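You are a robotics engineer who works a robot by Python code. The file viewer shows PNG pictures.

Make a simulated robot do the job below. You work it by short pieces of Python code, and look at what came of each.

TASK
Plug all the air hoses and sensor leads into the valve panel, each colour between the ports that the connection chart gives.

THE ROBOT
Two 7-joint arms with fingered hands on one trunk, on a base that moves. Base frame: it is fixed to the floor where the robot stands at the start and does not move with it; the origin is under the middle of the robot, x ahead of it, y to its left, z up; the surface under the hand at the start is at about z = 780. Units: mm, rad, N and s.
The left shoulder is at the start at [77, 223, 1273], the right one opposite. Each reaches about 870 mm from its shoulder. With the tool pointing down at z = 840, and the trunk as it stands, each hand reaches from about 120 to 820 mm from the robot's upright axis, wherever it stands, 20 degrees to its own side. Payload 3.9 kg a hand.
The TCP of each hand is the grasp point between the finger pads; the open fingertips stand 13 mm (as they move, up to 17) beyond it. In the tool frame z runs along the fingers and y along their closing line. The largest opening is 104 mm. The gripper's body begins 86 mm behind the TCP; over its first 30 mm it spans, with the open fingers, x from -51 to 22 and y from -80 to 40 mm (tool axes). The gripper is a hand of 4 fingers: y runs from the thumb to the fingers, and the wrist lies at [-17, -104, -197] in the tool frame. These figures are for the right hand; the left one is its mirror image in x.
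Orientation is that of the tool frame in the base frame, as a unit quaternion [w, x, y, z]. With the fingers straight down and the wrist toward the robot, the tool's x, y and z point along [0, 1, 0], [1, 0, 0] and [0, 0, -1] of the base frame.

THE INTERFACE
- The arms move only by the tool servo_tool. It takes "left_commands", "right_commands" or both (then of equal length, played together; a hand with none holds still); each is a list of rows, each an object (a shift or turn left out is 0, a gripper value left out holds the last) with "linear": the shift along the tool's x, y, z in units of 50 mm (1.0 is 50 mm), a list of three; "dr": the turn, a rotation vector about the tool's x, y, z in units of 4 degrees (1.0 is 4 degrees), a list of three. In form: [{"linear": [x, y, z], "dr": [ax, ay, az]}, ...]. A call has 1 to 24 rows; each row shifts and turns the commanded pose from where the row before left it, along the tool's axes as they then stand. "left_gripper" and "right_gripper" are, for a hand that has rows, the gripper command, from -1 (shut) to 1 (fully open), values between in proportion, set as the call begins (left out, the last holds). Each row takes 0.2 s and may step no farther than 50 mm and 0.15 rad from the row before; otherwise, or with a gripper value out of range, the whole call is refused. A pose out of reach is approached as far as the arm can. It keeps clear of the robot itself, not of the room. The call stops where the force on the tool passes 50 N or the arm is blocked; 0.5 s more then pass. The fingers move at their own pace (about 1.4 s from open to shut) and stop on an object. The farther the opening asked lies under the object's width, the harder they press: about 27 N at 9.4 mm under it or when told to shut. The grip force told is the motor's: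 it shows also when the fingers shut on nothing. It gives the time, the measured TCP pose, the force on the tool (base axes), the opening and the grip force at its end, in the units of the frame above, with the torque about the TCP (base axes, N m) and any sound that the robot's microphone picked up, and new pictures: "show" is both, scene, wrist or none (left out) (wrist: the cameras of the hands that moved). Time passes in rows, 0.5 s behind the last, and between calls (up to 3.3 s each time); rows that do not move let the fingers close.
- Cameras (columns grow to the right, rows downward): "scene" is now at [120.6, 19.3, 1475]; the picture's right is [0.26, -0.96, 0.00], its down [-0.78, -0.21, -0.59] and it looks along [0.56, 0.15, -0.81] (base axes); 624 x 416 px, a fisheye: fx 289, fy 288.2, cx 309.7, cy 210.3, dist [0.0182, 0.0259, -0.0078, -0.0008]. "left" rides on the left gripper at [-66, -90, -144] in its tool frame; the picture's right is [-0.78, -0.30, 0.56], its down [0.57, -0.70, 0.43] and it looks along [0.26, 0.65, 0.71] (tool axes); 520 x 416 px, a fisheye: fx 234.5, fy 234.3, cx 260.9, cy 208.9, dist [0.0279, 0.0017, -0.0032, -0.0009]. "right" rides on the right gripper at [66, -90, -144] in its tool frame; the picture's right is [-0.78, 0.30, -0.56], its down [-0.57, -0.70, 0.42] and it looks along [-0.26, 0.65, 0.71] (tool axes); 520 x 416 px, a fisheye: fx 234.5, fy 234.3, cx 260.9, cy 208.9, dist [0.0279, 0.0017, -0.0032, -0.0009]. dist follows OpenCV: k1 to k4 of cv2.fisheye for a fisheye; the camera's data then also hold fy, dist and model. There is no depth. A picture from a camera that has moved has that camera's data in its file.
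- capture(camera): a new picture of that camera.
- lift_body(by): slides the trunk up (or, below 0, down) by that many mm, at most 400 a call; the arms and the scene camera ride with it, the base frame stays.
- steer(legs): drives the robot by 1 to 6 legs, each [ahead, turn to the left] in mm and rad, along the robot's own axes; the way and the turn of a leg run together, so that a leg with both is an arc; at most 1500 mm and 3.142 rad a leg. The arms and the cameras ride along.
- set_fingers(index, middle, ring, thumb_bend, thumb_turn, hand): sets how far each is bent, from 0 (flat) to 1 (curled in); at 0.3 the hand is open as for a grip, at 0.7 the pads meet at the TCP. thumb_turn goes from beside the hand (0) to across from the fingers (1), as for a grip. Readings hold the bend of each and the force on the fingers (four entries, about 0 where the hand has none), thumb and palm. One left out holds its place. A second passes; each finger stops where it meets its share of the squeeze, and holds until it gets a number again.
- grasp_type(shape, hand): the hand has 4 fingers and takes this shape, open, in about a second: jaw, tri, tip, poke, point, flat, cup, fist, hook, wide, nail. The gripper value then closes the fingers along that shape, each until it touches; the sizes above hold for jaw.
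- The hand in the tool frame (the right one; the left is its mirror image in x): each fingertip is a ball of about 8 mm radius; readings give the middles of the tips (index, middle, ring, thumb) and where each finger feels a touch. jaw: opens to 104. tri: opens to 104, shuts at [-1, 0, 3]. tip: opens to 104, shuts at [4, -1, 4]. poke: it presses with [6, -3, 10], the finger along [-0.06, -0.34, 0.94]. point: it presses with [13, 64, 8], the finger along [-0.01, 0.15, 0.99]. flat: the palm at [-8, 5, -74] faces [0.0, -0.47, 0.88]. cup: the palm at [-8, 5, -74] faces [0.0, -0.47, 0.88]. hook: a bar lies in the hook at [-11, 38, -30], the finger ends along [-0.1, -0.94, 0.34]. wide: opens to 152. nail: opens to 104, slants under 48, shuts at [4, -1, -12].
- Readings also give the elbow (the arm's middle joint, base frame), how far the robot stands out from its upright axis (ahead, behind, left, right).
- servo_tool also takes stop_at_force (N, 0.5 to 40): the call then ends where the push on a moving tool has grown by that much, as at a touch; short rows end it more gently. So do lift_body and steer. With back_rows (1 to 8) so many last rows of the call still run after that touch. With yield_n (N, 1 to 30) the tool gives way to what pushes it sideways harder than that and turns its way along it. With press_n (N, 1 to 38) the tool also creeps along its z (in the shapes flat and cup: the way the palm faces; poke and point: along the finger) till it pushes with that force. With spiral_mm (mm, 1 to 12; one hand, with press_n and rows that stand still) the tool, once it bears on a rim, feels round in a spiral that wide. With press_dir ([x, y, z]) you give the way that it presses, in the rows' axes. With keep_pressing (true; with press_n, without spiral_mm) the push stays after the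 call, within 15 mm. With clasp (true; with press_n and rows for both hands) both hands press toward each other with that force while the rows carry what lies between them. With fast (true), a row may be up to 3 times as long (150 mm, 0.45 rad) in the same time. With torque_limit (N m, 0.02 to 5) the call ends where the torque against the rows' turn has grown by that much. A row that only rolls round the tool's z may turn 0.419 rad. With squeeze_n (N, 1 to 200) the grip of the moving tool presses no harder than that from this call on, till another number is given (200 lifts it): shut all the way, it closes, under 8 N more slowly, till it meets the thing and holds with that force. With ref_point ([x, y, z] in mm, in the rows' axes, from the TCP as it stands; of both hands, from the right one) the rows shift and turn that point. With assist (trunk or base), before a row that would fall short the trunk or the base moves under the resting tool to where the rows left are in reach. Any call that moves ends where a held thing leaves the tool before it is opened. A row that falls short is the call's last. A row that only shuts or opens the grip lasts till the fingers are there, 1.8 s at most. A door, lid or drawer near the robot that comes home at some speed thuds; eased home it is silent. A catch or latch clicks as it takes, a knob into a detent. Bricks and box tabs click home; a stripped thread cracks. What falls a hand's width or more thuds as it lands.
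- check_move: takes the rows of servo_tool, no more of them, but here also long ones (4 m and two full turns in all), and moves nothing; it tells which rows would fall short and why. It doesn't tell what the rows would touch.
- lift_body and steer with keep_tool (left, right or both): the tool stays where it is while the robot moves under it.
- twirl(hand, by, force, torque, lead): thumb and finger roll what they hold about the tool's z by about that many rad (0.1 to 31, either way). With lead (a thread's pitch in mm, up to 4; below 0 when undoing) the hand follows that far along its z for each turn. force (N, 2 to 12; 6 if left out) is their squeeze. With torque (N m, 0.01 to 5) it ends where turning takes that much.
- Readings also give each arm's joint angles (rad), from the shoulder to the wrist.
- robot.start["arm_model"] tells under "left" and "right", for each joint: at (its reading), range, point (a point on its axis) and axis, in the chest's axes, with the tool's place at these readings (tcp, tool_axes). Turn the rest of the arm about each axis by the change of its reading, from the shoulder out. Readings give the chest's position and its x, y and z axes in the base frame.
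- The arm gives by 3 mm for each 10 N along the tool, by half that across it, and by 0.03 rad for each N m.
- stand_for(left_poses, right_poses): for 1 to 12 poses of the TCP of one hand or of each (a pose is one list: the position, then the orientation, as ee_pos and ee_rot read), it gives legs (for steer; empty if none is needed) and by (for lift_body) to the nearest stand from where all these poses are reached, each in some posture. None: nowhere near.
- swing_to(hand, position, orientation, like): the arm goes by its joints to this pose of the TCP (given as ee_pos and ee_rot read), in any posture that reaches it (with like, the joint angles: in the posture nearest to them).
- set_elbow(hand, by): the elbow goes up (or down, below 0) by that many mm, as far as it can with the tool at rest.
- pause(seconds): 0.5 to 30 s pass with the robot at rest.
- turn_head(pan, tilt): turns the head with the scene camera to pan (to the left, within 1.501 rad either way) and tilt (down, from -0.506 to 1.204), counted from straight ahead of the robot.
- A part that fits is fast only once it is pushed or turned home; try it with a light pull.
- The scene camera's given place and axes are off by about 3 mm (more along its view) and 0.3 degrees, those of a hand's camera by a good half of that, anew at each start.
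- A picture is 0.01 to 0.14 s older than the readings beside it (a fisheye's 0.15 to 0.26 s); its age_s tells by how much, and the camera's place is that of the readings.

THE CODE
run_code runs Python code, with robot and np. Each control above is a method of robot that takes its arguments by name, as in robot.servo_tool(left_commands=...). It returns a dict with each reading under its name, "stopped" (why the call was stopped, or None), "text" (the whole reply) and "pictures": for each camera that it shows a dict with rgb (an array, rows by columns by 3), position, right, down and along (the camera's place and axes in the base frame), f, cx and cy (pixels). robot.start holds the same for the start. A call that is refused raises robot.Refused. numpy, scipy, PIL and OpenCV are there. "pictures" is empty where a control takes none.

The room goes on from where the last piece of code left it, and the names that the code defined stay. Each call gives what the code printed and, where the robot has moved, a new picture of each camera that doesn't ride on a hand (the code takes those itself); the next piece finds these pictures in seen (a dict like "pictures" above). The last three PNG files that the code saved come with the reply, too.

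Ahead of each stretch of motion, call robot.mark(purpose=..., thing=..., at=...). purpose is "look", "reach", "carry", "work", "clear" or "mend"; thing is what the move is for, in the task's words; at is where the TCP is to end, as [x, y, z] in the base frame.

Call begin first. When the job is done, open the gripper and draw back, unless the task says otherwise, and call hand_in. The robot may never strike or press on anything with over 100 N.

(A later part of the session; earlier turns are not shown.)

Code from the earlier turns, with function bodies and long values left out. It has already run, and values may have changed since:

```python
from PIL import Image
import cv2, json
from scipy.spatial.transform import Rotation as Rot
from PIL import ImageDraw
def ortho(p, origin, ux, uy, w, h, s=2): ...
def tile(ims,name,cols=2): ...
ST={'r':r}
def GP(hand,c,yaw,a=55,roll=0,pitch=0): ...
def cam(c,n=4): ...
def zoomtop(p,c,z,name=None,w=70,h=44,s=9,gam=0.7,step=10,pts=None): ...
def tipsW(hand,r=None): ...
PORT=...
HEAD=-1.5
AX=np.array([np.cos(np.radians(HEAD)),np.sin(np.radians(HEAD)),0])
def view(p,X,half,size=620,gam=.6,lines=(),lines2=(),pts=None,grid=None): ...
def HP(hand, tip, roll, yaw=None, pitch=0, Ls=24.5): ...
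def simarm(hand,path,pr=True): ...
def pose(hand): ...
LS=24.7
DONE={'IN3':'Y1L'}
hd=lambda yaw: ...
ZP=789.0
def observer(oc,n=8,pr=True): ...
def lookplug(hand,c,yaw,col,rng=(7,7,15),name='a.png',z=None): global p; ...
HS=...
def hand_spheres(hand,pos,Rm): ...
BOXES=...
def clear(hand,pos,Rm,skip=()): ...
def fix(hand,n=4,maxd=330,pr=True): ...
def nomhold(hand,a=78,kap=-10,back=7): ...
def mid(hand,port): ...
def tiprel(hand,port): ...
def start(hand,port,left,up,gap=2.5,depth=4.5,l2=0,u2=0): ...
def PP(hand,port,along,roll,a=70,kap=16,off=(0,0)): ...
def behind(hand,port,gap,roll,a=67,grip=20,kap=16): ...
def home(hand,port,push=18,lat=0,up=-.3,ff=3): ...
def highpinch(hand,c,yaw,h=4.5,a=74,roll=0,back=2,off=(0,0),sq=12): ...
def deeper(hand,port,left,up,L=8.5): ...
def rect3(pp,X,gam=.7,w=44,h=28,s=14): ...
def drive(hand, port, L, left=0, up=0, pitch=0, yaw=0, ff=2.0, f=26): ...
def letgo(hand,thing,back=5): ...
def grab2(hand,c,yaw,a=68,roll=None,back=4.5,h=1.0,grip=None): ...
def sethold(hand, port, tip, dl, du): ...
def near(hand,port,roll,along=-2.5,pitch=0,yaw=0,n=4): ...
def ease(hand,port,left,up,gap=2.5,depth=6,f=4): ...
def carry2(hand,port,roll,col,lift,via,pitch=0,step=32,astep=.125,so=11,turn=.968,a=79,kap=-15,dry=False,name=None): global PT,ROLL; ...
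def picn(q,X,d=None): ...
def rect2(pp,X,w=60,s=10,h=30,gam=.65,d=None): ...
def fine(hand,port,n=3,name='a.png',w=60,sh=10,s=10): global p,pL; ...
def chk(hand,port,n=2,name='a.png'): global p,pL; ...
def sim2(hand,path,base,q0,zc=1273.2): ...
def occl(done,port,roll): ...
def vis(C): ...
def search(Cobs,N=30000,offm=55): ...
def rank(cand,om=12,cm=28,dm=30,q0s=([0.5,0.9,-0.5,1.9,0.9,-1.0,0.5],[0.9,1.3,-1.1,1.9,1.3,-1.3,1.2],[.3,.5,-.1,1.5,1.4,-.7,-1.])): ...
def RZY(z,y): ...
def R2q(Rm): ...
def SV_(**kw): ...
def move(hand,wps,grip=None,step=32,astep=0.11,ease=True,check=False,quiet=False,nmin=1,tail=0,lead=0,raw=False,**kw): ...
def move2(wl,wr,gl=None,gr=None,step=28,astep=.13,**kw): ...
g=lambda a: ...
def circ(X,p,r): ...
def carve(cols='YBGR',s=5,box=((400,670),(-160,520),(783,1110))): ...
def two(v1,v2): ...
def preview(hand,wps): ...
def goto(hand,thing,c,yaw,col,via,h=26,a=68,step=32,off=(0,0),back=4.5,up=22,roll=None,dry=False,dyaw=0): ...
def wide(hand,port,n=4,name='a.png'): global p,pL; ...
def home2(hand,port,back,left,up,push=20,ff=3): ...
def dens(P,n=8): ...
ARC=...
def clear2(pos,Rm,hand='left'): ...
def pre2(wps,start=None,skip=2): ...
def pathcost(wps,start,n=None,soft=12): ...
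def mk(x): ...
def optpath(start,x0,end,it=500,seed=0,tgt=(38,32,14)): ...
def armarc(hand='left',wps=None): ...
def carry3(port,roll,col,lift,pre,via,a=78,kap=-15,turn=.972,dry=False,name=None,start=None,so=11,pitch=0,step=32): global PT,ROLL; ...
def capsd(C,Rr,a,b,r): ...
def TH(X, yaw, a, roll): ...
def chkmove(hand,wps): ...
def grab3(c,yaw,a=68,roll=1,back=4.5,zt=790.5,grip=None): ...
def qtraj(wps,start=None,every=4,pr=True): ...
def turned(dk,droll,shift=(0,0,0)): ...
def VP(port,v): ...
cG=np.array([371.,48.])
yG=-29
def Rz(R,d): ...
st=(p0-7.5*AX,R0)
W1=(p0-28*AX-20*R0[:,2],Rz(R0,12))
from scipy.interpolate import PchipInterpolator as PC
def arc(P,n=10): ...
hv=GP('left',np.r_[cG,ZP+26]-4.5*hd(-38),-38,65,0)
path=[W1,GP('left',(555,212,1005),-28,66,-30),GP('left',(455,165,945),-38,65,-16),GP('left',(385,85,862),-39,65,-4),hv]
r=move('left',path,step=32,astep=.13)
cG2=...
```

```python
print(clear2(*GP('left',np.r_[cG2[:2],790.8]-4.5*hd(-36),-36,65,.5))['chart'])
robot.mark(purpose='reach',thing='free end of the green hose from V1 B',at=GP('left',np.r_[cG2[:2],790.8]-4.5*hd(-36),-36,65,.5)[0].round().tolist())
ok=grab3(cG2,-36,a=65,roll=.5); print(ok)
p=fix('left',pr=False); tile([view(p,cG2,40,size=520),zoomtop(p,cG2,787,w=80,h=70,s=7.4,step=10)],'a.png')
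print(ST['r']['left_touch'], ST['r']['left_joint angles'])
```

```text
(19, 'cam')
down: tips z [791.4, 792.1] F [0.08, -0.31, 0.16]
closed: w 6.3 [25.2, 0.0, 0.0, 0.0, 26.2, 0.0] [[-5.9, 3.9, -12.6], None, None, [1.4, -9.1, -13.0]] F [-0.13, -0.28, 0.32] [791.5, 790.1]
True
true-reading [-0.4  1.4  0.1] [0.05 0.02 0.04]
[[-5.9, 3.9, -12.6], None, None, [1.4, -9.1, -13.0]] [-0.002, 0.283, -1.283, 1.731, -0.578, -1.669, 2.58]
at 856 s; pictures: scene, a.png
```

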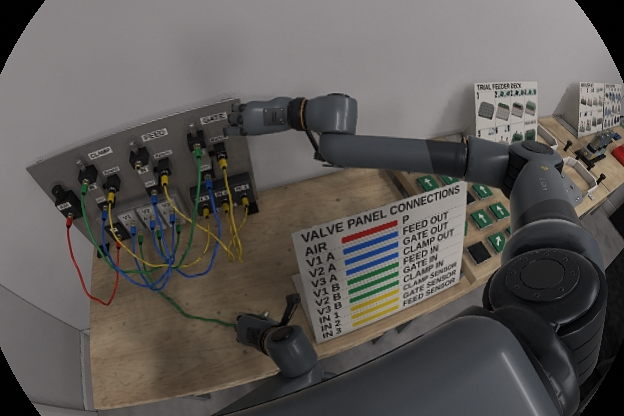

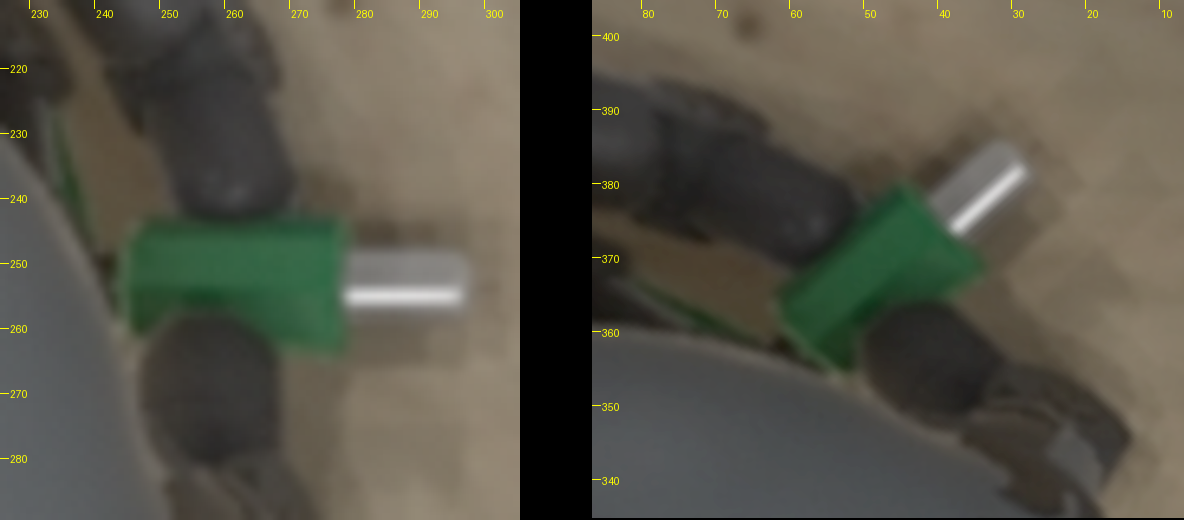

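```python
PT='fIN'; nomhold('left',76,-15,4)
p0,R0=pose('left'); st=(p0+[0,0,25],R0)
pre=[(395,85,865,-42,66,-8),(450,160,960,-40,68,-25)]
for roll in (-30,-40,-50,-60):
    via=[(-150,0,-15,-18,roll+5),(-60,0,0,HEAD,roll)]
    print('roll',roll)
    path=carry3('fIN',roll,'G',None,pre,via,a=76,dry=True,start=st)
    q,e=qtraj(path+[HP('left',PORT['fIN']+13*AX,roll,Ls=LS)],start=st,pr=False); print(q.round(2),e)
```

```text
roll -30
{'right': (184, 'tIP'), 'chart': (55, 'cam'), 'gS': (81, 'tIP'), 'gOUT': (70, 'iDIP'), 'cS': (51, 'iPIP'), 'cOUT': (122, 'iPIP'), 'fS': (57, 'ttip'), 'cIN': (71, 'rMCP'), 'gIN': (62, 'iDIP'), 'fOUT': (78, 'iDIP')} (39.9, 'iDIP', 'fcyl')
  sim: maxerr 0.001 minchart 87 endchart 330 margin 0.03 q [ 0.62  0.56 -0.4   1.88  0.57 -1.89  2.14] elb [ 287.  389. 1090.] wrist [ 548.  236. 1266.]
[(16.9, 'iDIP', 'fcyl'), (43.8, 'iPIP', 'csens'), (46.9, 'iPIP', 'cS')]
[ 0.68  0.55 -0.41  1.78  0.57 -1.85  2.12] 6.258013312107256e-07
roll -40
{'right': (188, 'tIP'), 'chart': (55, 'cam'), 'gS': (81, 'tIP'), 'gOUT': (70, 'iDIP'), 'cS': (46, 'iPIP'), 'cOUT': (116, 'iPIP'), 'fS': (59, 'ttip'), 'cIN': (62, 'rMCP'), 'gIN': (62, 'iDIP'), 'fOUT': (73, 'iDIP')} (39.3, 'iDIP', 'fcyl')
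  sim: maxerr 0.000 minchart 87 endchart 339 margin 0.03 q [ 0.55  0.44 -0.24  1.88  0.58 -1.87  2.06] elb [ 274.  366. 1066.] wrist [ 549.  268. 1260.]
[(15.8, 'iDIP', 'fcyl'), (39.3, 'iPIP', 'csens'), (41.6, 'iPIP', 'cS')]
[ 0.61  0.44 -0.25  1.78  0.58 -1.83  2.04] 6.162151217427506e-07
roll -50
{'right': (191, 'cam'), 'chart': (55, 'cam'), 'gS': (81, 'tIP'), 'gOUT': (70, 'iDIP'), 'cS': (43, 'iPIP'), 'cOUT': (113, 'iPIP'), 'fS': (59, 'itip'), 'cIN': (56, 'palm'), 'gIN': (61, 'iDIP'), 'fOUT': (68, 'iDIP')} (38.8, 'iDIP', 'fcyl')
  sim: maxerr 0.000 minchart 87 endchart 347 margin 0.03 q [ 0.51  0.37 -0.12  1.88  0.65 -1.84  2.03] elb [ 264.  353. 1052.] wrist [ 550.  299. 1248.]
[(14.9, 'iDIP', 'fcyl'), (37.3, 'iPIP', 'csens'), (38.8, 'iPIP', 'cS')]
[ 0.57  0.38 -0.12  1.77  0.65 -1.8   2.01] 6.379182632719301e-07
roll -60
{'right': (191, 'cam'), 'chart': (55, 'cam'), 'gS': (81, 'tIP'), 'gOUT': (70, 'iDIP'), 'cS': (39, 'iprox'), 'cOUT': (103, 'rMCP'), 'fS': (56, 'itip'), 'cIN': (46, 'palm'), 'gIN': (61, 'iDIP'), 'fOUT': (63, 'iDIP')} (34.8, 'iprox', 'cSplug')
  sim: maxerr 0.000 minchart 87 endchart 353 margin 0.03 q [ 0.47  0.32 -0.01  1.87  0.75 -1.8   2.01] elb [ 255.  343. 1043.] wrist [ 551.  327. 1232.]
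[(14.5, 'iDIP', 'fcyl'), (30.2, 'mMCP', 'cSplug'), (32.7, 'rMCP', 'cShose')]
[ 0.54  0.33 -0.02  1.76  0.75 -1.76  1.99] 6.880194560553213e-07
at 856 s; pictures: none, as the robot has not moved
```

```python
print([np.round(j['range'],2).tolist() for j in robot.start['arm_model']['left']['joints']] if 'joints' in robot.start['arm_model']['left'] else robot.start['arm_model']['left'].keys())
roll=-45
pre=[(398,85,865,-42,60,-10),(462,160,965,-38,52,-30),(545,205,1050,-15,55,-42)]
via=[(-60,0,0,HEAD,roll)]
path=carry3('fIN',roll,'G',None,pre,via,a=76,dry=True,start=st)
qtraj(path,start=st,every=2);
```

```text
dict_keys(['at', 'range', 'point', 'axis', 'slides', 'tcp', 'tool_axes'])
{'right': (189, 'tIP'), 'chart': (65, 'cam'), 'gS': (78, 'tIP'), 'gOUT': (67, 'iDIP'), 'cS': (44, 'iPIP'), 'cOUT': (114, 'iPIP'), 'fS': (60, 'itip'), 'cIN': (60, 'rMCP'), 'gIN': (50, 'iDIP'), 'fOUT': (66, 'iDIP')} (39.0, 'iDIP', 'fcyl')
  sim: maxerr 0.000 minchart 88 endchart 350 margin 0.05 q [ 0.53  0.47 -0.21  1.89  0.67 -1.83  2.09] elb [ 269.  374. 1065.] wrist [ 550.  284. 1255.]
[(15.3, 'iDIP', 'fcyl'), (37.9, 'iPIP', 'csens'), (39.9, 'iPIP', 'cS')]
[371.  53. 808.] 0.000 [-0.01  0.31 -1.26  1.85 -0.56 -1.71  2.52] [ 96. 328. 988.]
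[387.  70. 834.] 0.000 [-0.02  0.42 -1.18  2.02 -0.47 -1.63  2.44] [ 94. 359. 997.]
[405.  90. 862.] 0.000 [-0.04  0.51 -1.06  2.17 -0.32 -1.57  2.37] [  91.  384. 1007.]
[421. 111. 891.] 0.000 [-0.06  0.55 -0.92  2.28 -0.17 -1.56  2.32] [  88.  396. 1012.]
[438. 132. 920.] 0.000 [-0.07  0.56 -0.76  2.36  0.01 -1.57  2.28] [  88.  403. 1016.]
[457. 150. 948.] 0.000 [-0.06  0.55 -0.6   2.4   0.2  -1.6   2.25] [  94.  404. 1016.]
[480. 166. 976.] 0.000 [-0.    0.5  -0.48  2.39  0.31 -1.71  2.29] [ 115.  393. 1012.]
[ 506.  180. 1005.] 0.000 [ 0.1   0.44 -0.38  2.35  0.4  -1.82  2.36] [ 146.  379. 1010.]
[ 533.  192. 1030.] 0.000 [ 0.2   0.39 -0.29  2.29  0.46 -1.92  2.43] [ 179.  365. 1013.]
[ 558.  202. 1049.] 0.000 [ 0.3   0.4  -0.22  2.21  0.54 -1.94  2.37] [ 207.  366. 1024.]
[ 582.  209. 1063.] 0.000 [ 0.38  0.46 -0.19  2.12  0.64 -1.91  2.18] [ 231.  379. 1042.]
[ 617.  210. 1063.] 0.000 [ 0.48  0.47 -0.2   1.97  0.66 -1.85  2.11] [ 255.  377. 1057.]
[ 637.  210. 1063.] 0.000 [ 0.53  0.47 -0.21  1.89  0.67 -1.83  2.09] [ 269.  374. 1065.]
at 856 s; pictures: none, as the robot has not moved
```

```python
print(np.round(robot.start['arm_model']['left']['range'],2).tolist())
roll=-45
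pre=[(398,85,865,-42,60,-10),(462,160,965,-38,50,-30),(550,205,1048,-14,53,-42)]
via=[(-58,0,0,HEAD,roll)]
ok=carry3('fIN',roll,'G',(0,0,25),pre,via,a=74,name='FEED IN',so=12); print(ok)
```

```text
[[-1.15, 2.97], [-0.4, 2.57], [-2.57, 2.57], [0.03, 2.51], [-2.86, 2.86], [-2.01, 2.01], [-3.0, 3.0]]
t 858.1 pinch [367.2, 47.9, 816.7] F [0.08, 0.01, 0.0] tips [-7.4, 7.6, -10.5] [-12.0, -15.5, -14.6] ff [23.6, 0.0, 0.0, 0.0, 23.2, 0.0] q [-0.01, 0.28, -1.27, 1.81, -0.59, -1.72, 2.53] elb [97.0, 321.0, 985.0]
   > left_touch: [[-9.9, 3.9, -9.9], -, -, [-10.0, -10.6, -11.5]]
   > stops so far: 1
t 861.9 pinch [635.0, 218.2, 1074.2] F [-1.4, 0.4, -0.8] tips [-7.6, 7.5, -10.4] [-13.7, -15.9, -13.6] ff [23.5, 0.1, 0.0, 0.0, 23.3, 0.1] q [0.5, 0.52, -0.24, 1.94, 0.69, -1.78, 2.16] elb [264.0, 390.0, 1066.0]
   > left_touch: [[-9.6, 4.2, -11.0], -, -, [-12.3, -10.2, -11.7]]
   > stops so far: 1
   err [-2.9  1.1 -0.1] [ 0.3 -0.1  0.2]
true-reading [-2.5 -0.5 -0.1] [0.07 0.04 0.05]
tip rel. mouth: along -17.4 left 0.5 up -0.2 | yaw 0.2 pitch 0.0
pic up = left 0.97 up -0.23
pic up = left 0.03 up 1.00
F [-1.4, 0.4, -0.8] mid [-41.8   0.3  -0.2]
True
at 862 s; pictures: scene, a.png
```

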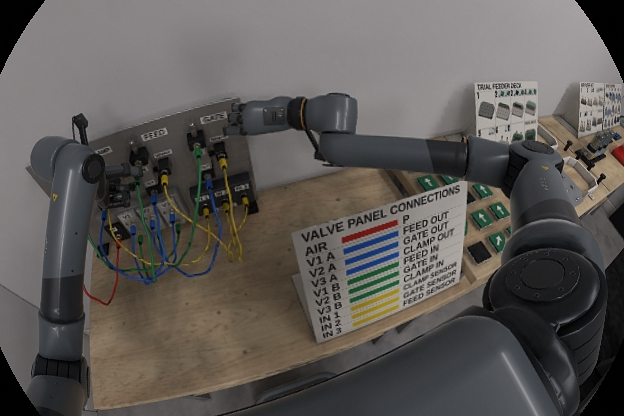

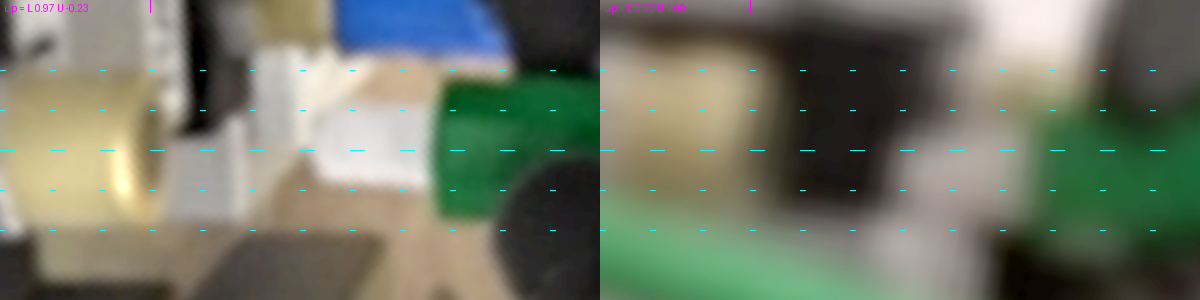

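```python
p=fix('left',6); pL=observer('right',16); X=PORT['fIN']
tile([rect2(p,X,75,10,h=40),rect2(pL,X,75,10,h=40,gam=.6)],'a.png')
tile([view(p,X-20*AX,60,size=600),view(pL,X-20*AX,60,size=600)],'b.png')
```

```text
['cOUTl', 'fOUTl', 'gOUTl', 'V2l', 'FEEDl', 'GATEl'] pnp n=6 [-0.07 -0.12 -0.11] [0.4 1.3 0.9] res [0.1 0.5 0.5 0.4 0.1 0.2]
true-reading [-2.4 -0.5 -0.4] [0.09 0.07 0.04]
observer shift [-0.21 -0.56]
at 862 s; pictures: a.png, b.png
```

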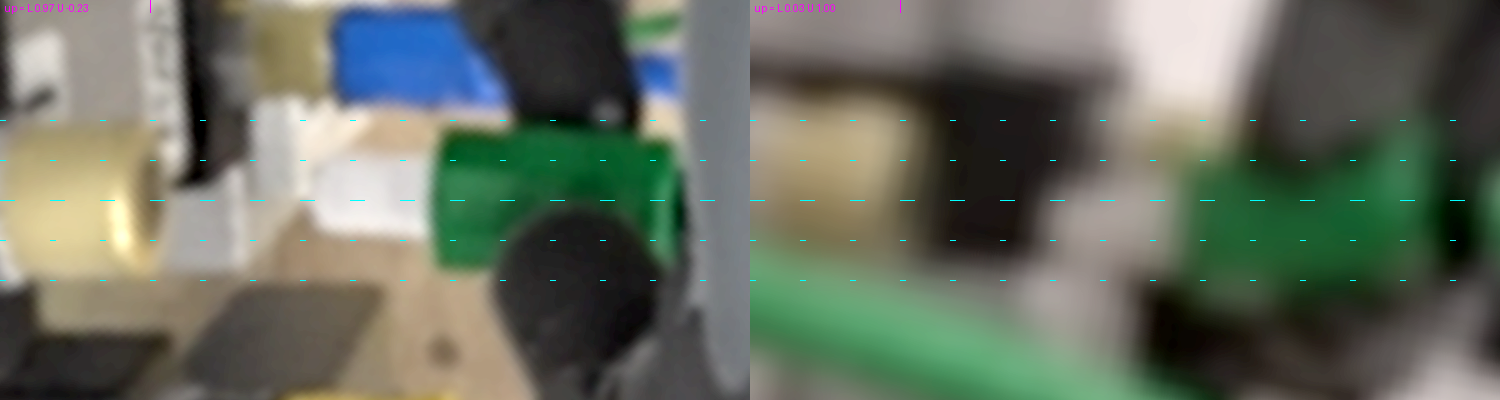

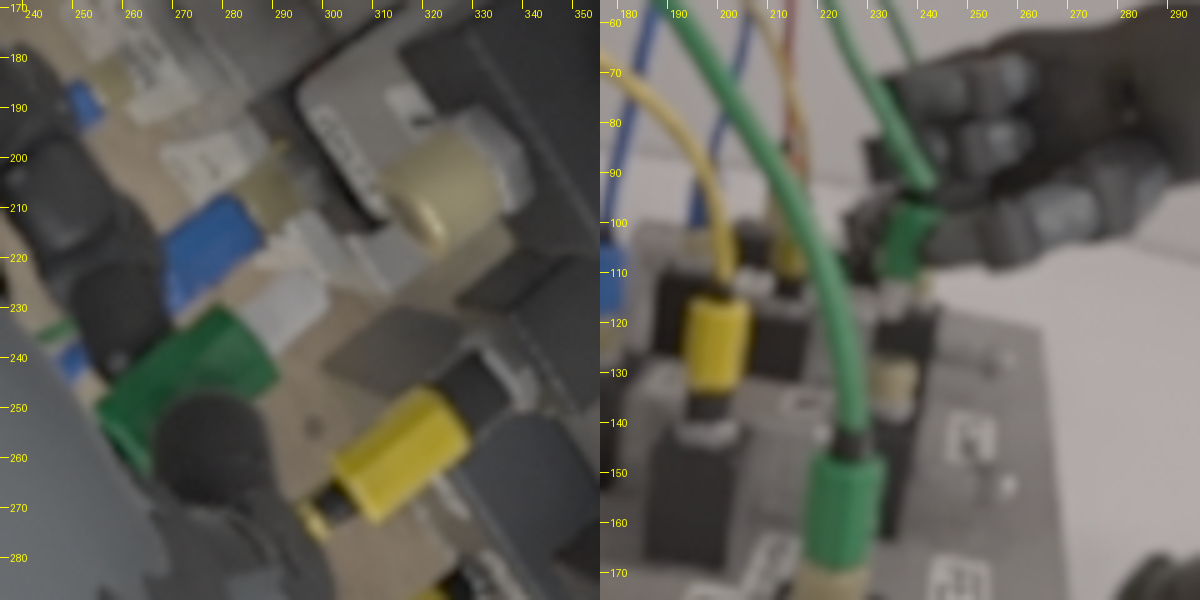

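```python
def raw2(pp,X,w=75,s=10,h=40):
    n=picn(pp,X,AX); return np.float32(ortho(pp,X+AX*15+n*h/2,-AX,-n,w,h,s))
A=raw2(pL,X); gr=(A[...,1]-.5*(A[...,0]+A[...,2]))/(A.sum(-1)/3+8); ye=(.5*(A[...,0]+A[...,1])-A[...,2])/(A.sum(-1)/3+8)
lum=A.mean(-1); lum=lum+1.5*(lum-cv2.GaussianBlur(lum,(0,0),14))
def im8(a,lo,hi):
    im=Image.fromarray((255*np.clip((a-lo)/(hi-lo),0,1)).astype(np.uint8)).convert('RGB'); d=ImageDraw.Draw(im)
    for k in (-8,-4,0,4,8):
        for x0 in range(0,750,50): d.line([x0,(20-k)*10,x0+(14 if k==0 else 5),(20-k)*10],fill=(0,255,255))
    return im
tile([im8(gr,0,.9),im8(lum,0,200)],'a.png')
for x in (80,110,140): 
    c=ye[:,x-8:x+8].mean(1); c=np.clip(c-.12,0,None); c[270:]=0; print('brass',x,(200-(c*np.arange(400)).sum()/c.sum())/10)
for x in range(450,700,30):
    c=gr[:,x-8:x+8].mean(1); c[330:]=0; k=np.where(c>.5*c.max())[0]; print('green',x,(200-k.min())/10,(200-k.max())/10,round(float(c.max()),2))
print(ST['r']['left_touch'],mid('left','fIN'), [ (t-X).round(1) for t in tipsW('left')])
```

```text
brass 80 2.51780654669264
brass 110 2.3279057408206425
brass 140 2.8122420058252318
green 450 3.9 -9.6 0.51
green 480 3.6 -8.0 0.71
green 510 3.3 -8.2 0.73
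green 540 2.5 -9.0 0.75
green 570 2.9 -9.0 0.76
green 600 4.1 -8.7 0.81
green 630 5.1 -7.5 0.8
green 660 6.4 -6.3 0.67
green 690 5.6 -5.6 0.58
[[-9.6, 4.2, -11.0], None, None, [-12.3, -10.2, -11.7]] [-41.8   0.3  -0.2] [array([-41.1,   8.2, -10.3]), array([-42.4,  -5.4,   9.9])]
at 862 s; pictures: a.png
```

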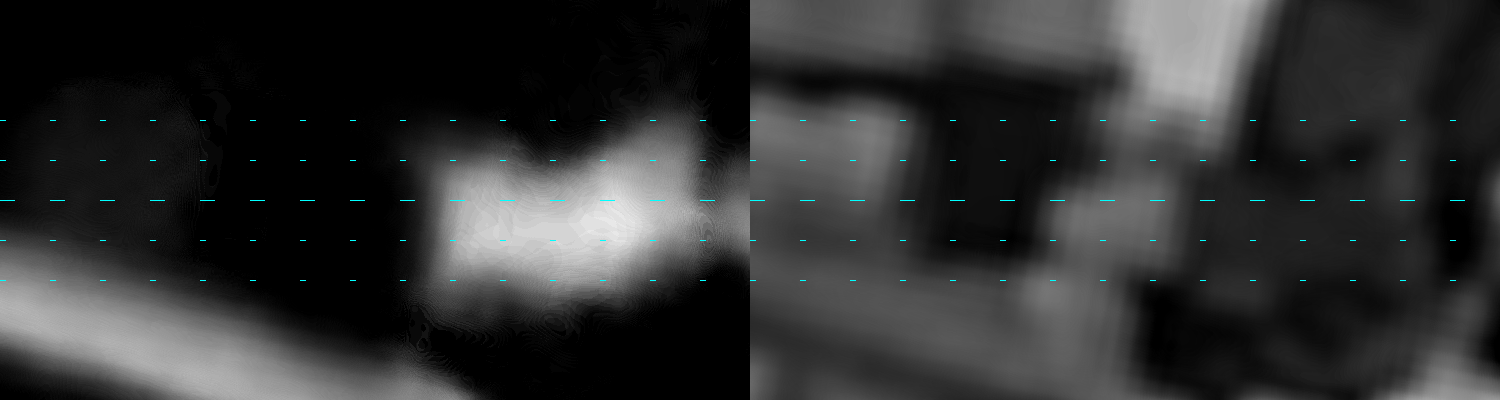

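```python
l,u=two(.8,-6.); sl,su=two(3.4,-7.5); print(l,u,sl,su)
sethold('left','fIN',(-16.3,l,u),sl,su)
for roll in (-40,-45,-50):
    T=HP('left',PORT['fIN']+13*AX,roll,Ls=LS); print(roll,clear('left',*T,skip=['fIN']),clear2(*T)); qtraj([T],every=10)
    C,Rr=hand_spheres('left',*T); print({n:(c.round().tolist()) for n,c in zip(HS,C) if n in('cam','tIP','iDIP','wrist')})
print(BOXES)
```

```text
-0.611263162181669 -5.983927295736424 1.6856588677067452 -7.555884709972326
hold c [-12.9  -2.6  -8.9] a 70.3 kappa -22.0
-40 [(14.5, 'iDIP', 'fcyl'), (38.6, 'iPIP', 'csens'), (41.2, 'iPIP', 'cS')] {'right': (190, 'tIP'), 'chart': (343, 'tIP'), 'gS': (177, 'tIP'), 'gOUT': (164, 'tIP'), 'cS': (43, 'rPIP'), 'cOUT': (111, 'rPIP'), 'fS': (62, 'ttip'), 'cIN': (55, 'rMCP'), 'gIN': (111, 'tIP'), 'fOUT': (78, 'rPIP')}
[ 647.  211. 1064.] 0.000 [ 0.51  0.53 -0.27  1.92  0.65 -1.71  2.12] [ 262.  391. 1069.]
[ 662.  212. 1064.] 0.000 [ 0.52  0.54 -0.29  1.89  0.6  -1.64  2.09] [ 263.  392. 1071.]
{'iDIP': [676.0, 243.0, 1061.0], 'tIP': [655.0, 195.0, 1104.0], 'wrist': [546.0, 278.0, 1243.0], 'cam': [638.0, 247.0, 1249.0]}
-45 [(14.0, 'iDIP', 'fcyl'), (37.0, 'iPIP', 'csens'), (39.2, 'iPIP', 'cS')] {'right': (192, 'tIP'), 'chart': (345, 'tIP'), 'gS': (179, 'tIP'), 'gOUT': (166, 'ttip'), 'cS': (42, 'rMCP'), 'cOUT': (106, 'rMCP'), 'fS': (63, 'ttip'), 'cIN': (53, 'palm'), 'gIN': (113, 'tIP'), 'fOUT': (73, 'rPIP')}
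[ 647.  210. 1064.] 0.000 [ 0.49  0.52 -0.24  1.92  0.67 -1.7   2.12] [ 259.  390. 1065.]
[ 662.  210. 1065.] 0.000 [ 0.49  0.52 -0.24  1.89  0.65 -1.61  2.08] [ 257.  389. 1064.]
{'iDIP': [676.0, 241.0, 1059.0], 'tIP': [655.0, 198.0, 1106.0], 'wrist': [546.0, 292.0, 1237.0], 'cam': [639.0, 262.0, 1246.0]}
-50 [(13.5, 'iDIP', 'fcyl'), (35.9, 'rMCP', 'cShose'), (36.1, 'iPIP', 'csens')] {'right': (194, 'tIP'), 'chart': (347, 'tIP'), 'gS': (182, 'tIP'), 'gOUT': (168, 'ttip'), 'cS': (36, 'rMCP'), 'cOUT': (101, 'rMCP'), 'fS': (62, 'itip'), 'cIN': (48, 'palm'), 'gIN': (116, 'tIP'), 'fOUT': (68, 'rPIP')}
[ 647.  210. 1064.] 0.000 [ 0.48  0.51 -0.21  1.92  0.69 -1.68  2.12] [ 255.  388. 1062.]
[ 662.  209. 1065.] 0.000 [ 0.47  0.5  -0.19  1.89  0.7  -1.58  2.07] [ 252.  386. 1058.]
{'iDIP': [676.0, 240.0, 1057.0], 'tIP': [655.0, 200.0, 1107.0], 'wrist': [547.0, 306.0, 1230.0], 'cam': [639.0, 277.0, 1241.0]}
{'plate': (52, -48, 515, 781, 1150), 'manifold': (20, 170, 412, 820, 955), 'inbox': (17, -35, 135, 835, 925), 'air': (16, 440, 490, 975, 1100), 'ccyl': (16, 341, 379, 960, 1100), 'csens': (16, 299, 325, 1014, 1042), 'fcyl': (16, 196, 234, 960, 1100), 'fsens': (16, 154, 180, 1014, 1042), 'gcyl': (16, 51.7, 89.7, 960, 1100), 'gsens': (16, 9.700000000000003, 35.7, 1014, 1042)}
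at 862 s; pictures: none, as the robot has not moved
```

```python
near('left','fIN',-45,along=-3.5,n=6)
A=raw2(pL,X,w=60,h=40); gr=(A[...,1]-.5*(A[...,0]+A[...,2]))/(A.sum(-1)/3+8)
for x in range(330,560,30):
    c=gr[:,x-8:x+8].mean(1); c[330:]=0; k=np.where(c>.5*c.max())[0]; print('green',x,(200-k.min())/10,(200-k.max())/10,round(float(c.max()),2))
print(ST['r']['left_touch'])
```

```text
[(14.0, 'iDIP', 'fcyl'), (37.0, 'iPIP', 'csens'), (39.2, 'iPIP', 'cS')]
true-reading [-2.3 -0.2 -0.6] [0.13 0.02 0.35]
tip rel. mouth: along -3.3 left 0.7 up 1.4 | yaw 0.4 pitch 0.2
pic up = left 0.96 up -0.27
pic up = left 0.03 up 1.00
F [-1.3, 0.2, -0.2] mid [-29.2   2.    3.6]
green 330 8.0 -3.5 0.68
green 360 7.7 -4.1 0.75
green 390 6.7 -5.3 0.74
green 420 5.9 -6.3 0.72
green 450 6.7 -6.7 0.72
green 480 7.6 -6.2 0.73
green 510 7.8 -5.4 0.68
green 540 7.5 -5.1 0.54
[[-10.5, 3.9, -11.1], None, None, [-10.4, -10.2, -12.1]]
at 864 s; pictures: scene, a.png
```

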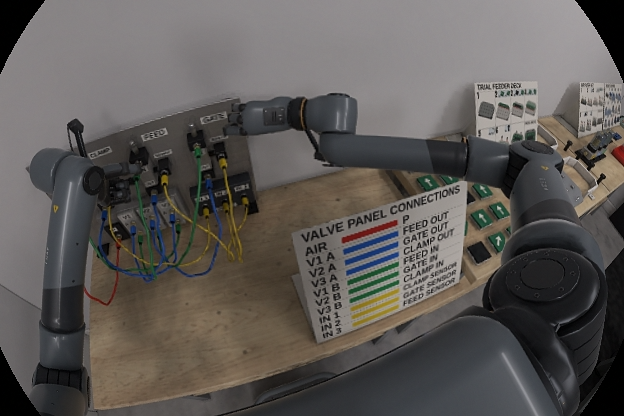

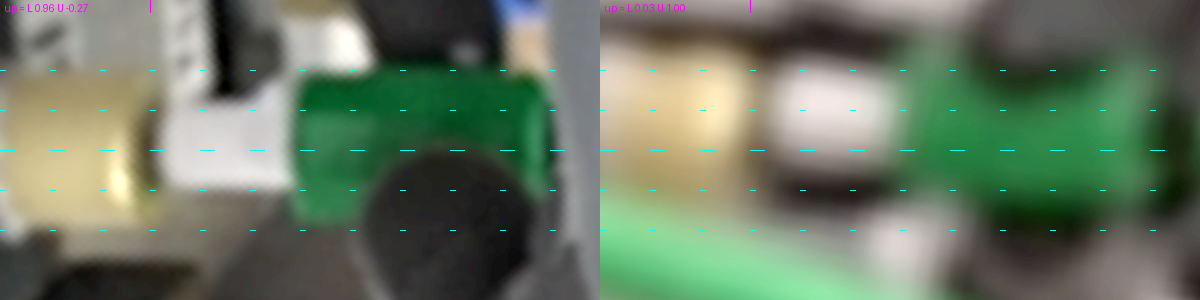

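```python
r=ease('left','fIN',-.5,-.6,gap=1.8,depth=4.5,f=4); print(r['stopped'])
```

```text
t 864.6 pinch [653.9, 218.4, 1074.4] F [-3.3, 0.3, -2.5] tips [-7.6, 7.5, -10.4] [-14.8, -14.4, -13.9] ff [26.3, 0.1, 0.1, 0.1, 24.4, 0.0] q [0.46, 0.53, -0.24, 1.93, 0.65, -1.61, 2.1] elb [251.0, 394.0, 1062.0]
   > left_touch: [[-9.8, 4.3, -9.6], -, -, [-11.8, -9.2, -12.2]]
   > stops so far: 1
true-reading [-4.2  0.5  0.9] [-0.01  0.07  0.16]
tip rel. mouth: along 0.6 left 0.4 up -0.2 | yaw 0.2 pitch -0.0
pic up = left 0.96 up -0.28
pic up = left 0.03 up 1.00
F [-3.3, 0.3, -2.5] mid [-22.8   1.7   0.5]
None
at 865 s; pictures: scene, a.png
```

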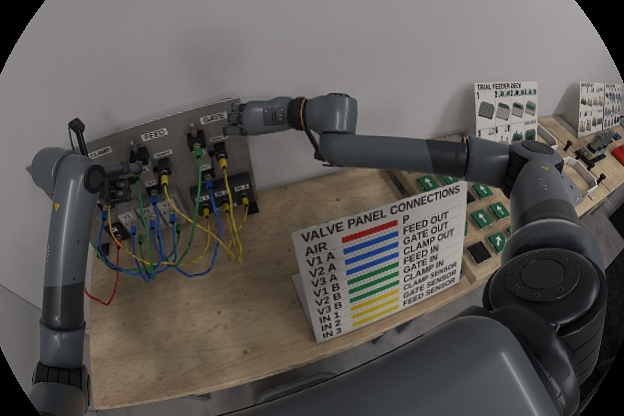

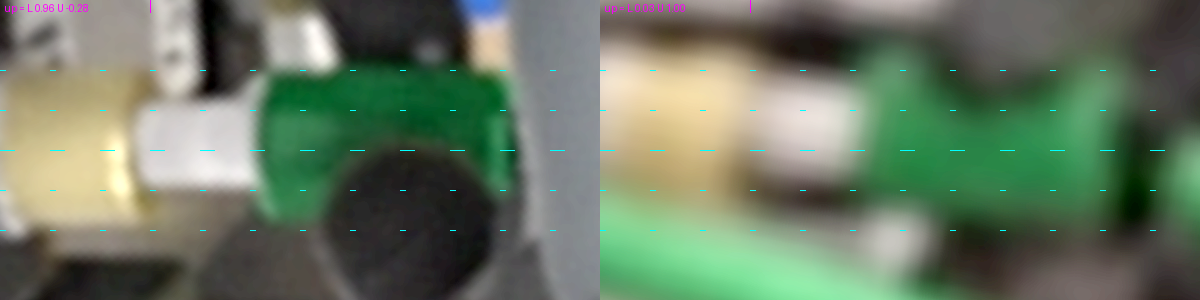

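```python
r=drive('left','fIN',20,left=0,up=-.6,pitch=-2); print(r['stopped'], r.get('sound'), [l for l in r['text'].split('\n') if 'sound' in l.lower() or 'heard' in l.lower()])
```

```text
t 866.4 pinch [665.9, 218.4, 1075.8] F [-24.7, 1.8, -6.7] tips [-7.6, 7.5, -10.4] [-13.4, -16.3, -13.7] ff [34.7, 0.1, 0.0, 0.0, 28.0, 0.1] q [0.53, 0.52, -0.25, 1.84, 0.68, -1.63, 2.09] elb [270.0, 387.0, 1074.0]
   > left_touch: [[-10.2, 4.6, -10.2], -, -, [-11.5, -10.4, -11.8]]
   > heard: snap
   > stops so far: 1
true-reading [-2.2 -0.7 -1.1] [-0.09  0.07  0.27]
pic up = left 0.96 up -0.27
pic up = left 0.03 up 1.00
mid [-11.4   1.2   2. ]
None None ['heard: snap']
at 866 s; pictures: scene, a.png
```

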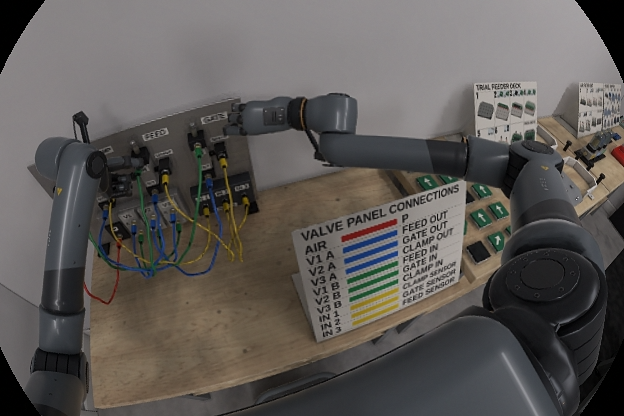

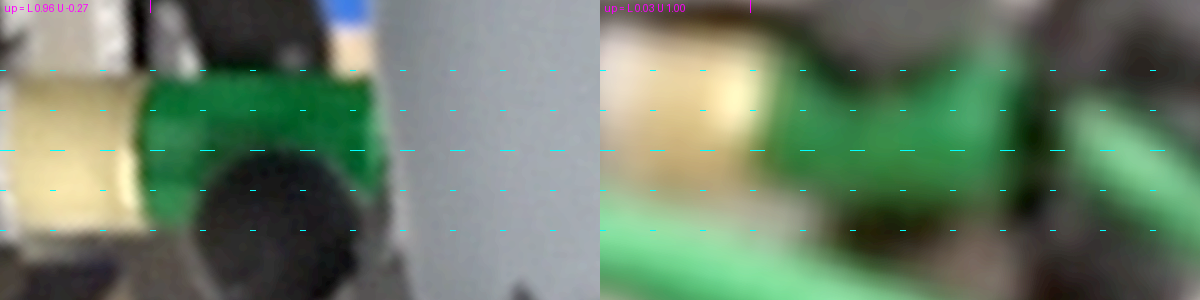

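```python
DONE['fIN']='G3R'
ST['rel']=letgo('left','green hose plug at FEED IN',back=6)
chk('left','fIN',n=4)
pl,Rl=pose('left'); pr_,Rr_=pose('right')
print(pl,pr_,ST['r'].get('right_elbow'),ST['r'].get('right_joint angles'), ST['r'].get('right_grip_width'), ST['r'].get('left_grip_width'))
print(ST['r']['text'])
```

```text
t 867.6 pinch [669.1, 217.7, 1077.6] F [-2.71, 1.13, -1.54] tips [-9.6, 22.5, -12.2] [-6.0, -23.8, -13.3] ff [0.0, 0.1, 0.1, 0.0, 0.0, 0.0] q [0.53, 0.52, -0.24, 1.85, 0.68, -1.63, 2.09] elb [272.0, 388.0, 1073.0]
   > stops so far: 1
true-reading [-1.6 -0.5 -0.3] [-0.24  0.07  0.14]
pic up = left 0.96 up -0.27
pic up = left 0.03 up 1.00
mid [-9.7  3.5  0.5]
[ 667.38551405  209.14693055 1066.60941877] [ 686.8  -39.3 1119.1] [267.1, -413.1, 1217.3] [0.846, 1.173, -1.11, 1.859, 0.454, 0.127, -0.29] 28.6 31.8
time: 867.6
left_ee_pos: [669.0, 209.6, 1066.9]
left_ee_rot: [0.214, 0.098, 0.882, -0.407]
left_force: [0.5, -0.7, -0.1]
left_mean force: [-2.71, 1.13, -1.54]
left_ft_torque: [-0.02, 0.03, 0.01]
left_grip_width: 31.8
left_grip_force: 0.0
left_shape: nail
left_bend: [0.7, 0.96, 0.99, 0.5, 0.97]
left_finger forces: [0.0, 0.1, 0.1, 0.0, 0.0, 0.0]
left_fingertips: [[-9.6, 22.5, -12.2], [11.2, -3.0, -50.5], [29.5, -5.2, -59.7], [-6.0, -23.8, -13.3]]
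left_joint angles: [0.531, 0.524, -0.237, 1.85, 0.682, -1.634, 2.087]
left_elbow: [271.5, 388.2, 1073.2]
right_ee_pos: [686.8, -39.3, 1119.1]
right_ee_rot: [0.537, -0.02, 0.827, 0.168]
right_force: [-0.2, 0.0, -0.5]
right_mean force: [-0.12, 0.1, 0.18]
right_ft_torque: [-0.01, 0.01, 0.06]
right_grip_width: 28.6
right_grip_force: 0.0
right_shape: nail
right_bend: [0.71, 0.93, 0.95, 0.5, 1.0]
right_finger forces: [0.0, 0.0, 0.1, 0.0, 0.0, 0.0]
right_fingertips: [[8.4, 20.4, -11.4], [-11.4, -4.5, -45.9], [-30.1, -6.9, -54.2], [1.5, -21.2, -13.2]]
right_joint angles: [0.846, 1.173, -1.11, 1.859, 0.454, 0.127, -0.29]
right_elbow: [267.1, -413.1, 1217.3]
left joints allow a turn about the tool's z of: [1.571, -1.222]
trunk travel left (down, up): [-725.0, 215.0]
robot x, y, heading: [19.4, 42.8, 0.0]
stands out: [682.0, 239.0, 420.0, 522.0]
chest position: [19.8, 43.1, 1271.1]
chest axes: [[1.0, -0.0012, -0.0001], [0.0012, 1.0, 0.0001], [0.0001, -0.0001, 1.0]]
head pan, tilt: [-0.379, 0.902]
stops so far: 1
at 868 s; pictures: scene, a.png
```

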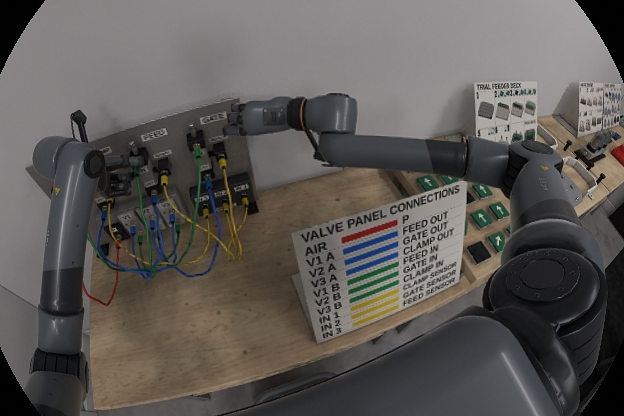

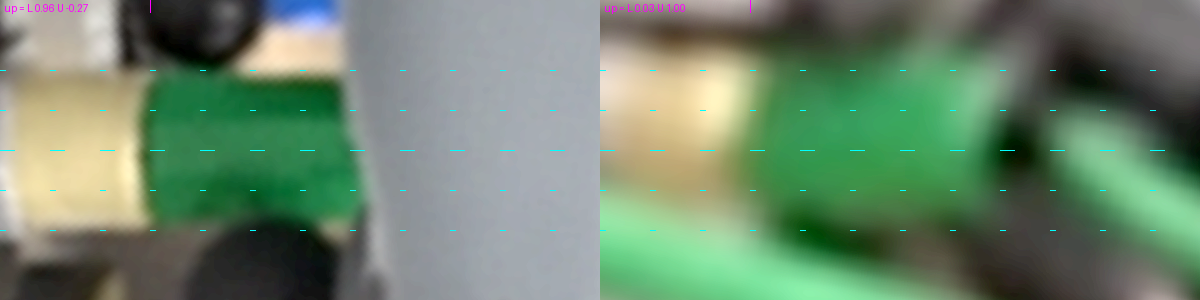

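```python
PT='fIN'
WL=[(pl-20*AX-30*Rl[:,2],Rl),GP('left',(585,262,1120),-4,55,-48),GP('left',(500,320,1110),-10,35,-50)]
pre2(WL,skip=3); qtraj(WL,every=3); move('left',WL,check=True)
Qz=Rot.from_euler('z',-12,degrees=True).as_matrix()
WR=[(np.array([610.,-60,1140]),Rr_),(np.array([520.,-95,1150]),Qz@Rr_)]
path=move('right',WR,check=True); simarm('right',path)
print(min(clear('right',*t)[0] for t in path))
def camdir(hand,T):
    pos,Rm=T; sg=1 if hand=='right' else -1
    c=pos+Rm@np.array([sg*66,-90,-144.]); al=Rm@np.array([-sg*.26,.65,.71]); al/=np.linalg.norm(al)
    print(hand,c.round(),al.round(2),{k:int(np.degrees(np.arccos(al@(v-c)/np.linalg.norm(v-c)))) for k,v in PORT.items()})
camdir('left',WL[-1]); camdir('right',WR[-1])
```

```text
{'right': (218, 'tIP'), 'chart': (344, 'rDIP'), 'gS': (216, 'tIP'), 'gOUT': (205, 'ttip'), 'cS': (49, 'iPIP'), 'cOUT': (115, 'iPIP'), 'fS': (100, 'itip'), 'cIN': (50, 'mMCP'), 'gIN': (139, 'tIP'), 'fOUT': (106, 'iDIP')} (46.3, 'iPIP', 'cSplug')
  sim: maxerr 0.076 minchart 362 endchart 386 margin 0.03 q [ 0.04  0.2   0.13  2.48  0.41 -1.94  2.44] elb [131. 327. 990.] wrist [ 365.  363. 1248.]
[ 661.  214. 1070.] 0.000 [ 0.51  0.53 -0.22  1.88  0.69 -1.65  2.09] [ 264.  391. 1069.]
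[ 628.  238. 1091.] 0.000 [ 0.45  0.55 -0.13  2.02  0.72 -1.77  2.19] [ 247.  401. 1063.]
[ 604.  246. 1107.] 0.000 [ 0.44  0.49 -0.08  2.11  0.7  -1.95  2.48] [ 248.  387. 1055.]
[ 571.  262. 1110.] 0.000 [ 0.33  0.57 -0.06  2.27  0.76 -1.95  2.73] [ 216.  412. 1051.]
[ 523.  297. 1106.] 0.013 [ 0.05  0.52  0.06  2.48  0.65 -1.84  2.69] [ 136.  411. 1023.]
[ 506.  311. 1102.] 0.076 [ 0.04  0.2   0.13  2.48  0.41 -1.94  2.44] [131. 327. 990.]
12 every row is in reach
8 every row is in reach
  sim: maxerr 0.025 minchart 97 endchart 122 margin 0.03 q [-0.14  1.31 -0.3   2.48  0.03 -0.2  -0.07] elb [  92. -458. 1185.] wrist [ 349. -224. 1209.]
(45.2, 'cam', 'chart')
left [ 448.  390. 1256.] [ 0.32 -0.24 -0.92] {'AIR': 34, 'P': 17, 'V1A': 14, 'V1B': 11, 'V2A': 13, 'V2B': 10, 'V3A': 15, 'V3B': 12, 'cOUT': 22, 'fOUT': 22, 'gOUT': 32, 'cIN': 34, 'fIN': 34, 'gIN': 43, 'cS': 25, 'fS': 31, 'gS': 40, 'IN1': 21, 'IN2': 25, 'IN3': 29}
right [ 363. -182. 1121.] [0.75 0.65 0.14] {'AIR': 28, 'P': 35, 'V1A': 33, 'V1B': 36, 'V2A': 33, 'V2B': 36, 'V3A': 33, 'V3B': 37, 'cOUT': 27, 'fOUT': 25, 'gOUT': 27, 'cIN': 21, 'fIN': 16, 'gIN': 14, 'cS': 23, 'fS': 20, 'gS': 22, 'IN1': 37, 'IN2': 40, 'IN3': 43}
at 868 s; pictures: scene
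```

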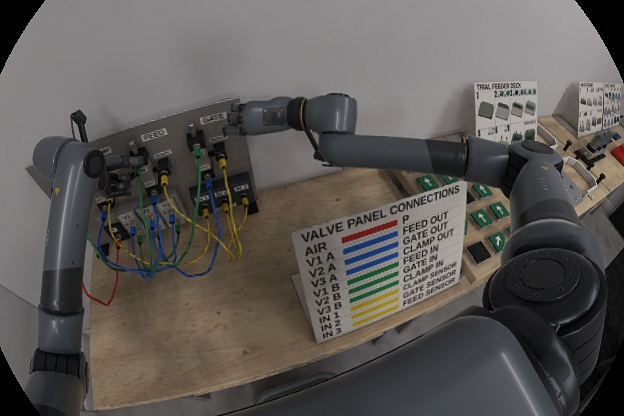

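```python
WL=[(pl-20*AX-30*Rl[:,2],Rl),GP('left',(592,270,1135),-5,48,-52),GP('left',(550,345,1175),-14,18,-62)]
pre2(WL,skip=3); qtraj(WL,every=3); move('left',WL,check=True); camdir('left',WL[-1]); print(clear2(*WL[-1]),clear('left',*WL[-1]))
WR=[(np.array([620.,-65,1142]),Rr_),(np.array([555.,-125,1175]),Rr_)]
path=move('right',WR,check=True); simarm('right',path); camdir('right',WR[-1])
print(min(clear('right',*t)[0] for t in path), clear('right',*WR[-1]))
```

```text
{'right': (218, 'tIP'), 'chart': (353, 'rDIP'), 'gS': (217, 'tIP'), 'gOUT': (205, 'ttip'), 'cS': (48, 'iPIP'), 'cOUT': (115, 'iPIP'), 'fS': (99, 'itip'), 'cIN': (47, 'mMCP'), 'gIN': (140, 'tIP'), 'fOUT': (105, 'iDIP')} (44.8, 'iPIP', 'cSplug')
  sim: maxerr 0.000 minchart 361 endchart 407 margin 0.03 q [ 0.18  0.34  0.25  2.44  0.62 -1.82  2.77] elb [ 175.  365. 1011.] wrist [ 380.  388. 1294.]
[ 661.  214. 1070.] 0.000 [ 0.51  0.53 -0.22  1.88  0.69 -1.65  2.09] [ 264.  391. 1069.]
[ 630.  238. 1090.] 0.000 [ 0.44  0.55 -0.13  2.02  0.72 -1.75  2.17] [ 245.  401. 1062.]
[ 612.  248. 1108.] 0.000 [ 0.41  0.49 -0.07  2.12  0.69 -1.87  2.44] [ 239.  389. 1051.]
[ 594.  261. 1128.] 0.000 [ 0.4   0.44 -0.01  2.2   0.68 -1.98  2.7 ] [ 237.  379. 1044.]
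[ 573.  300. 1152.] 0.000 [ 0.26  0.38  0.13  2.36  0.63 -1.88  2.76] [ 197.  373. 1022.]
[ 558.  335. 1170.] 0.000 [ 0.18  0.34  0.25  2.44  0.62 -1.82  2.77] [ 175.  365. 1011.]
14 every row is in reach
left [ 468.  434. 1294.] [ 0.48 -0.38 -0.79] {'AIR': 27, 'P': 17, 'V1A': 8, 'V1B': 10, 'V2A': 3, 'V2B': 5, 'V3A': 6, 'V3B': 6, 'cOUT': 11, 'fOUT': 8, 'gOUT': 21, 'cIN': 15, 'fIN': 18, 'gIN': 30, 'cS': 7, 'fS': 17, 'gS': 29, 'IN1': 13, 'IN2': 17, 'IN3': 21}
{'right': (347, 'rDIP'), 'chart': (406, 'rDIP'), 'gS': (322, 'rPIP'), 'gOUT': (317, 'rPIP'), 'cS': (140, 'iDIP'), 'cOUT': (173, 'iPIP'), 'fS': (228, 'rPIP'), 'cIN': (86, 'iDIP'), 'gIN': (232, 'rPIP'), 'fOUT': (215, 'rPIP')} [(92.3, 'iDIP', 'cINhose'), (112.9, 'iDIP', 'cINplug'), (138.4, 'iDIP', 'cShose')]
8 every row is in reach
  sim: maxerr 0.000 minchart 97 endchart 136 margin 0.19 q [ 0.02  1.68 -0.32  2.32  0.54  0.25 -0.27] elb [ 119. -469. 1293.] wrist [ 411. -285. 1235.]
right [ 419. -243. 1146.] [0.6  0.79 0.14] {'AIR': 25, 'P': 33, 'V1A': 32, 'V1B': 35, 'V2A': 33, 'V2B': 36, 'V3A': 34, 'V3B': 38, 'cOUT': 25, 'fOUT': 26, 'gOUT': 30, 'cIN': 19, 'fIN': 16, 'gIN': 17, 'cS': 21, 'fS': 21, 'gS': 26, 'IN1': 39, 'IN2': 42, 'IN3': 46}
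(56.0, 'ttip', 'plate') [(74.4, 'cam', 'chart'), (193.2, 'itip', 'plate'), (204.5, 'iDIP', 'gShose')]
at 868 s; pictures: scene
```

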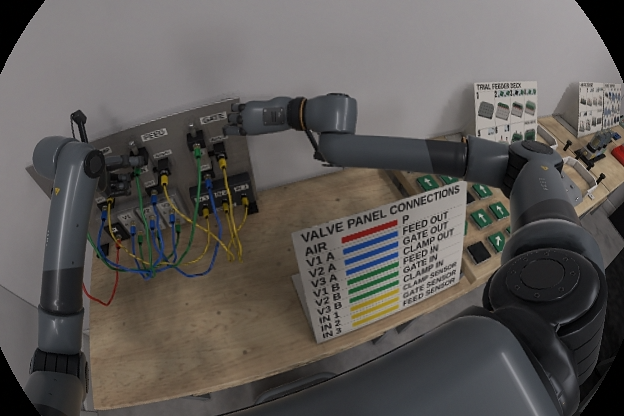

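```python
WL=[(pl-20*AX-30*Rl[:,2],Rl),GP('left',(595,272,1135),-5,42,-53),GP('left',(552,345,1178),-14,17,-62)]
robot.mark(purpose='clear',thing='valve panel with all hoses and leads plugged',at=WL[-1][0].round().tolist())
r=move2(WL[:2],WR[:1],step=26,astep=.12)
PV1={'left':fix('left',8),'right':fix('right',8)}
if not r['stopped']:
    r=move2(WL[2:],WR[1:],gl=104,gr=104,step=24,astep=.11)
PV2={'left':fix('left',8),'right':fix('right',8),'scene':cam('scene',12)}
g(PV2['scene']['rgb']).crop((0,70,330,330)).resize((1320,1040),Image.BICUBIC).save('a.png')
tile([g(PV1['left']['rgb']).resize((910,728),Image.BICUBIC),g(PV2['left']['rgb']).resize((910,728),Image.BICUBIC)],'b.png')
tile([g(PV1['right']['rgb']).resize((910,728),Image.BICUBIC),g(PV2['right']['rgb']).resize((910,728),Image.BICUBIC)],'c.png')
```

```text
t 870.1 pinch [595.1, 270.9, 1134.1] F [0.7, -0.2, -0.5] tips [-9.1, 20.7, -10.4] [-0.8, -21.1, -13.2] ff [0.0, 0.0, 0.1, 0.0, 0.1, 0.0] q [0.37, 0.4, -0.03, 2.22, 0.57, -1.92, 2.72] elb [229.0, 368.0, 1036.0]
   > stops so far: 1
t 870.1 pinch [607.7, -71.0, 1141.6] F [-0.3, 0.9, -0.2] tips [8.4, 20.4, -11.4] [1.5, -21.2, -13.2] ff [0.0, 0.0, 0.1, 0.0, 0.0, 0.1] q [0.6, 1.37, -0.89, 2.13, 0.43, 0.09, -0.27] elb [207.0, -446.0, 1231.0]
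   > stops so far: 1
['AIRl', 'CLAMPl', 'FEEDl'] pnp n=3 [-0.03 -0.05 -0.06] [-0.7  1.7 -0.6] res [0.2 0.5 0.1]
true-reading [-1.6  1.  -0.1] [-0.11  0.03  0.17]
['GATEl'] pnp n=1 [0.14 0.09 0.  ] [ 0.8 -1.2  0.4] res [0.1]
true-reading [-1.1  2.6 -0.2] [0.12 0.01 0.16]
t 871.8 pinch [553.8, 344.6, 1178.9] F [0.7, -0.3, 0.4] tips [-11.9, 57.6, 3.3] [-0.2, -59.5, 0.9] ff [0.0, 0.0, 0.0, 0.0, 0.0, 0.0] q [0.2, 0.31, 0.24, 2.43, 0.58, -1.82, 2.76] elb [180.0, 356.0, 1012.0]
   > stops so far: 1
t 871.8 pinch [542.6, -129.5, 1172.9] F [-0.2, -0.2, -0.6] tips [11.2, 54.2, 4.0] [0.2, -59.8, 0.2] ff [0.0, 0.0, 0.0, 0.1, 0.1, 0.0] q [0.03, 1.68, -0.34, 2.32, 0.53, 0.25, -0.27] elb [121.0, -469.0, 1294.0]
   > stops so far: 1
[] true-reading [-0.9  1.7 -1.5] [ 0.07 -0.01 -0.2 ]
[] true-reading [ 0.3 -0.2 -0.4] [-0.06  0.04 -0.1 ]
at 875 s; pictures: scene, a.png, b.png, c.png
```

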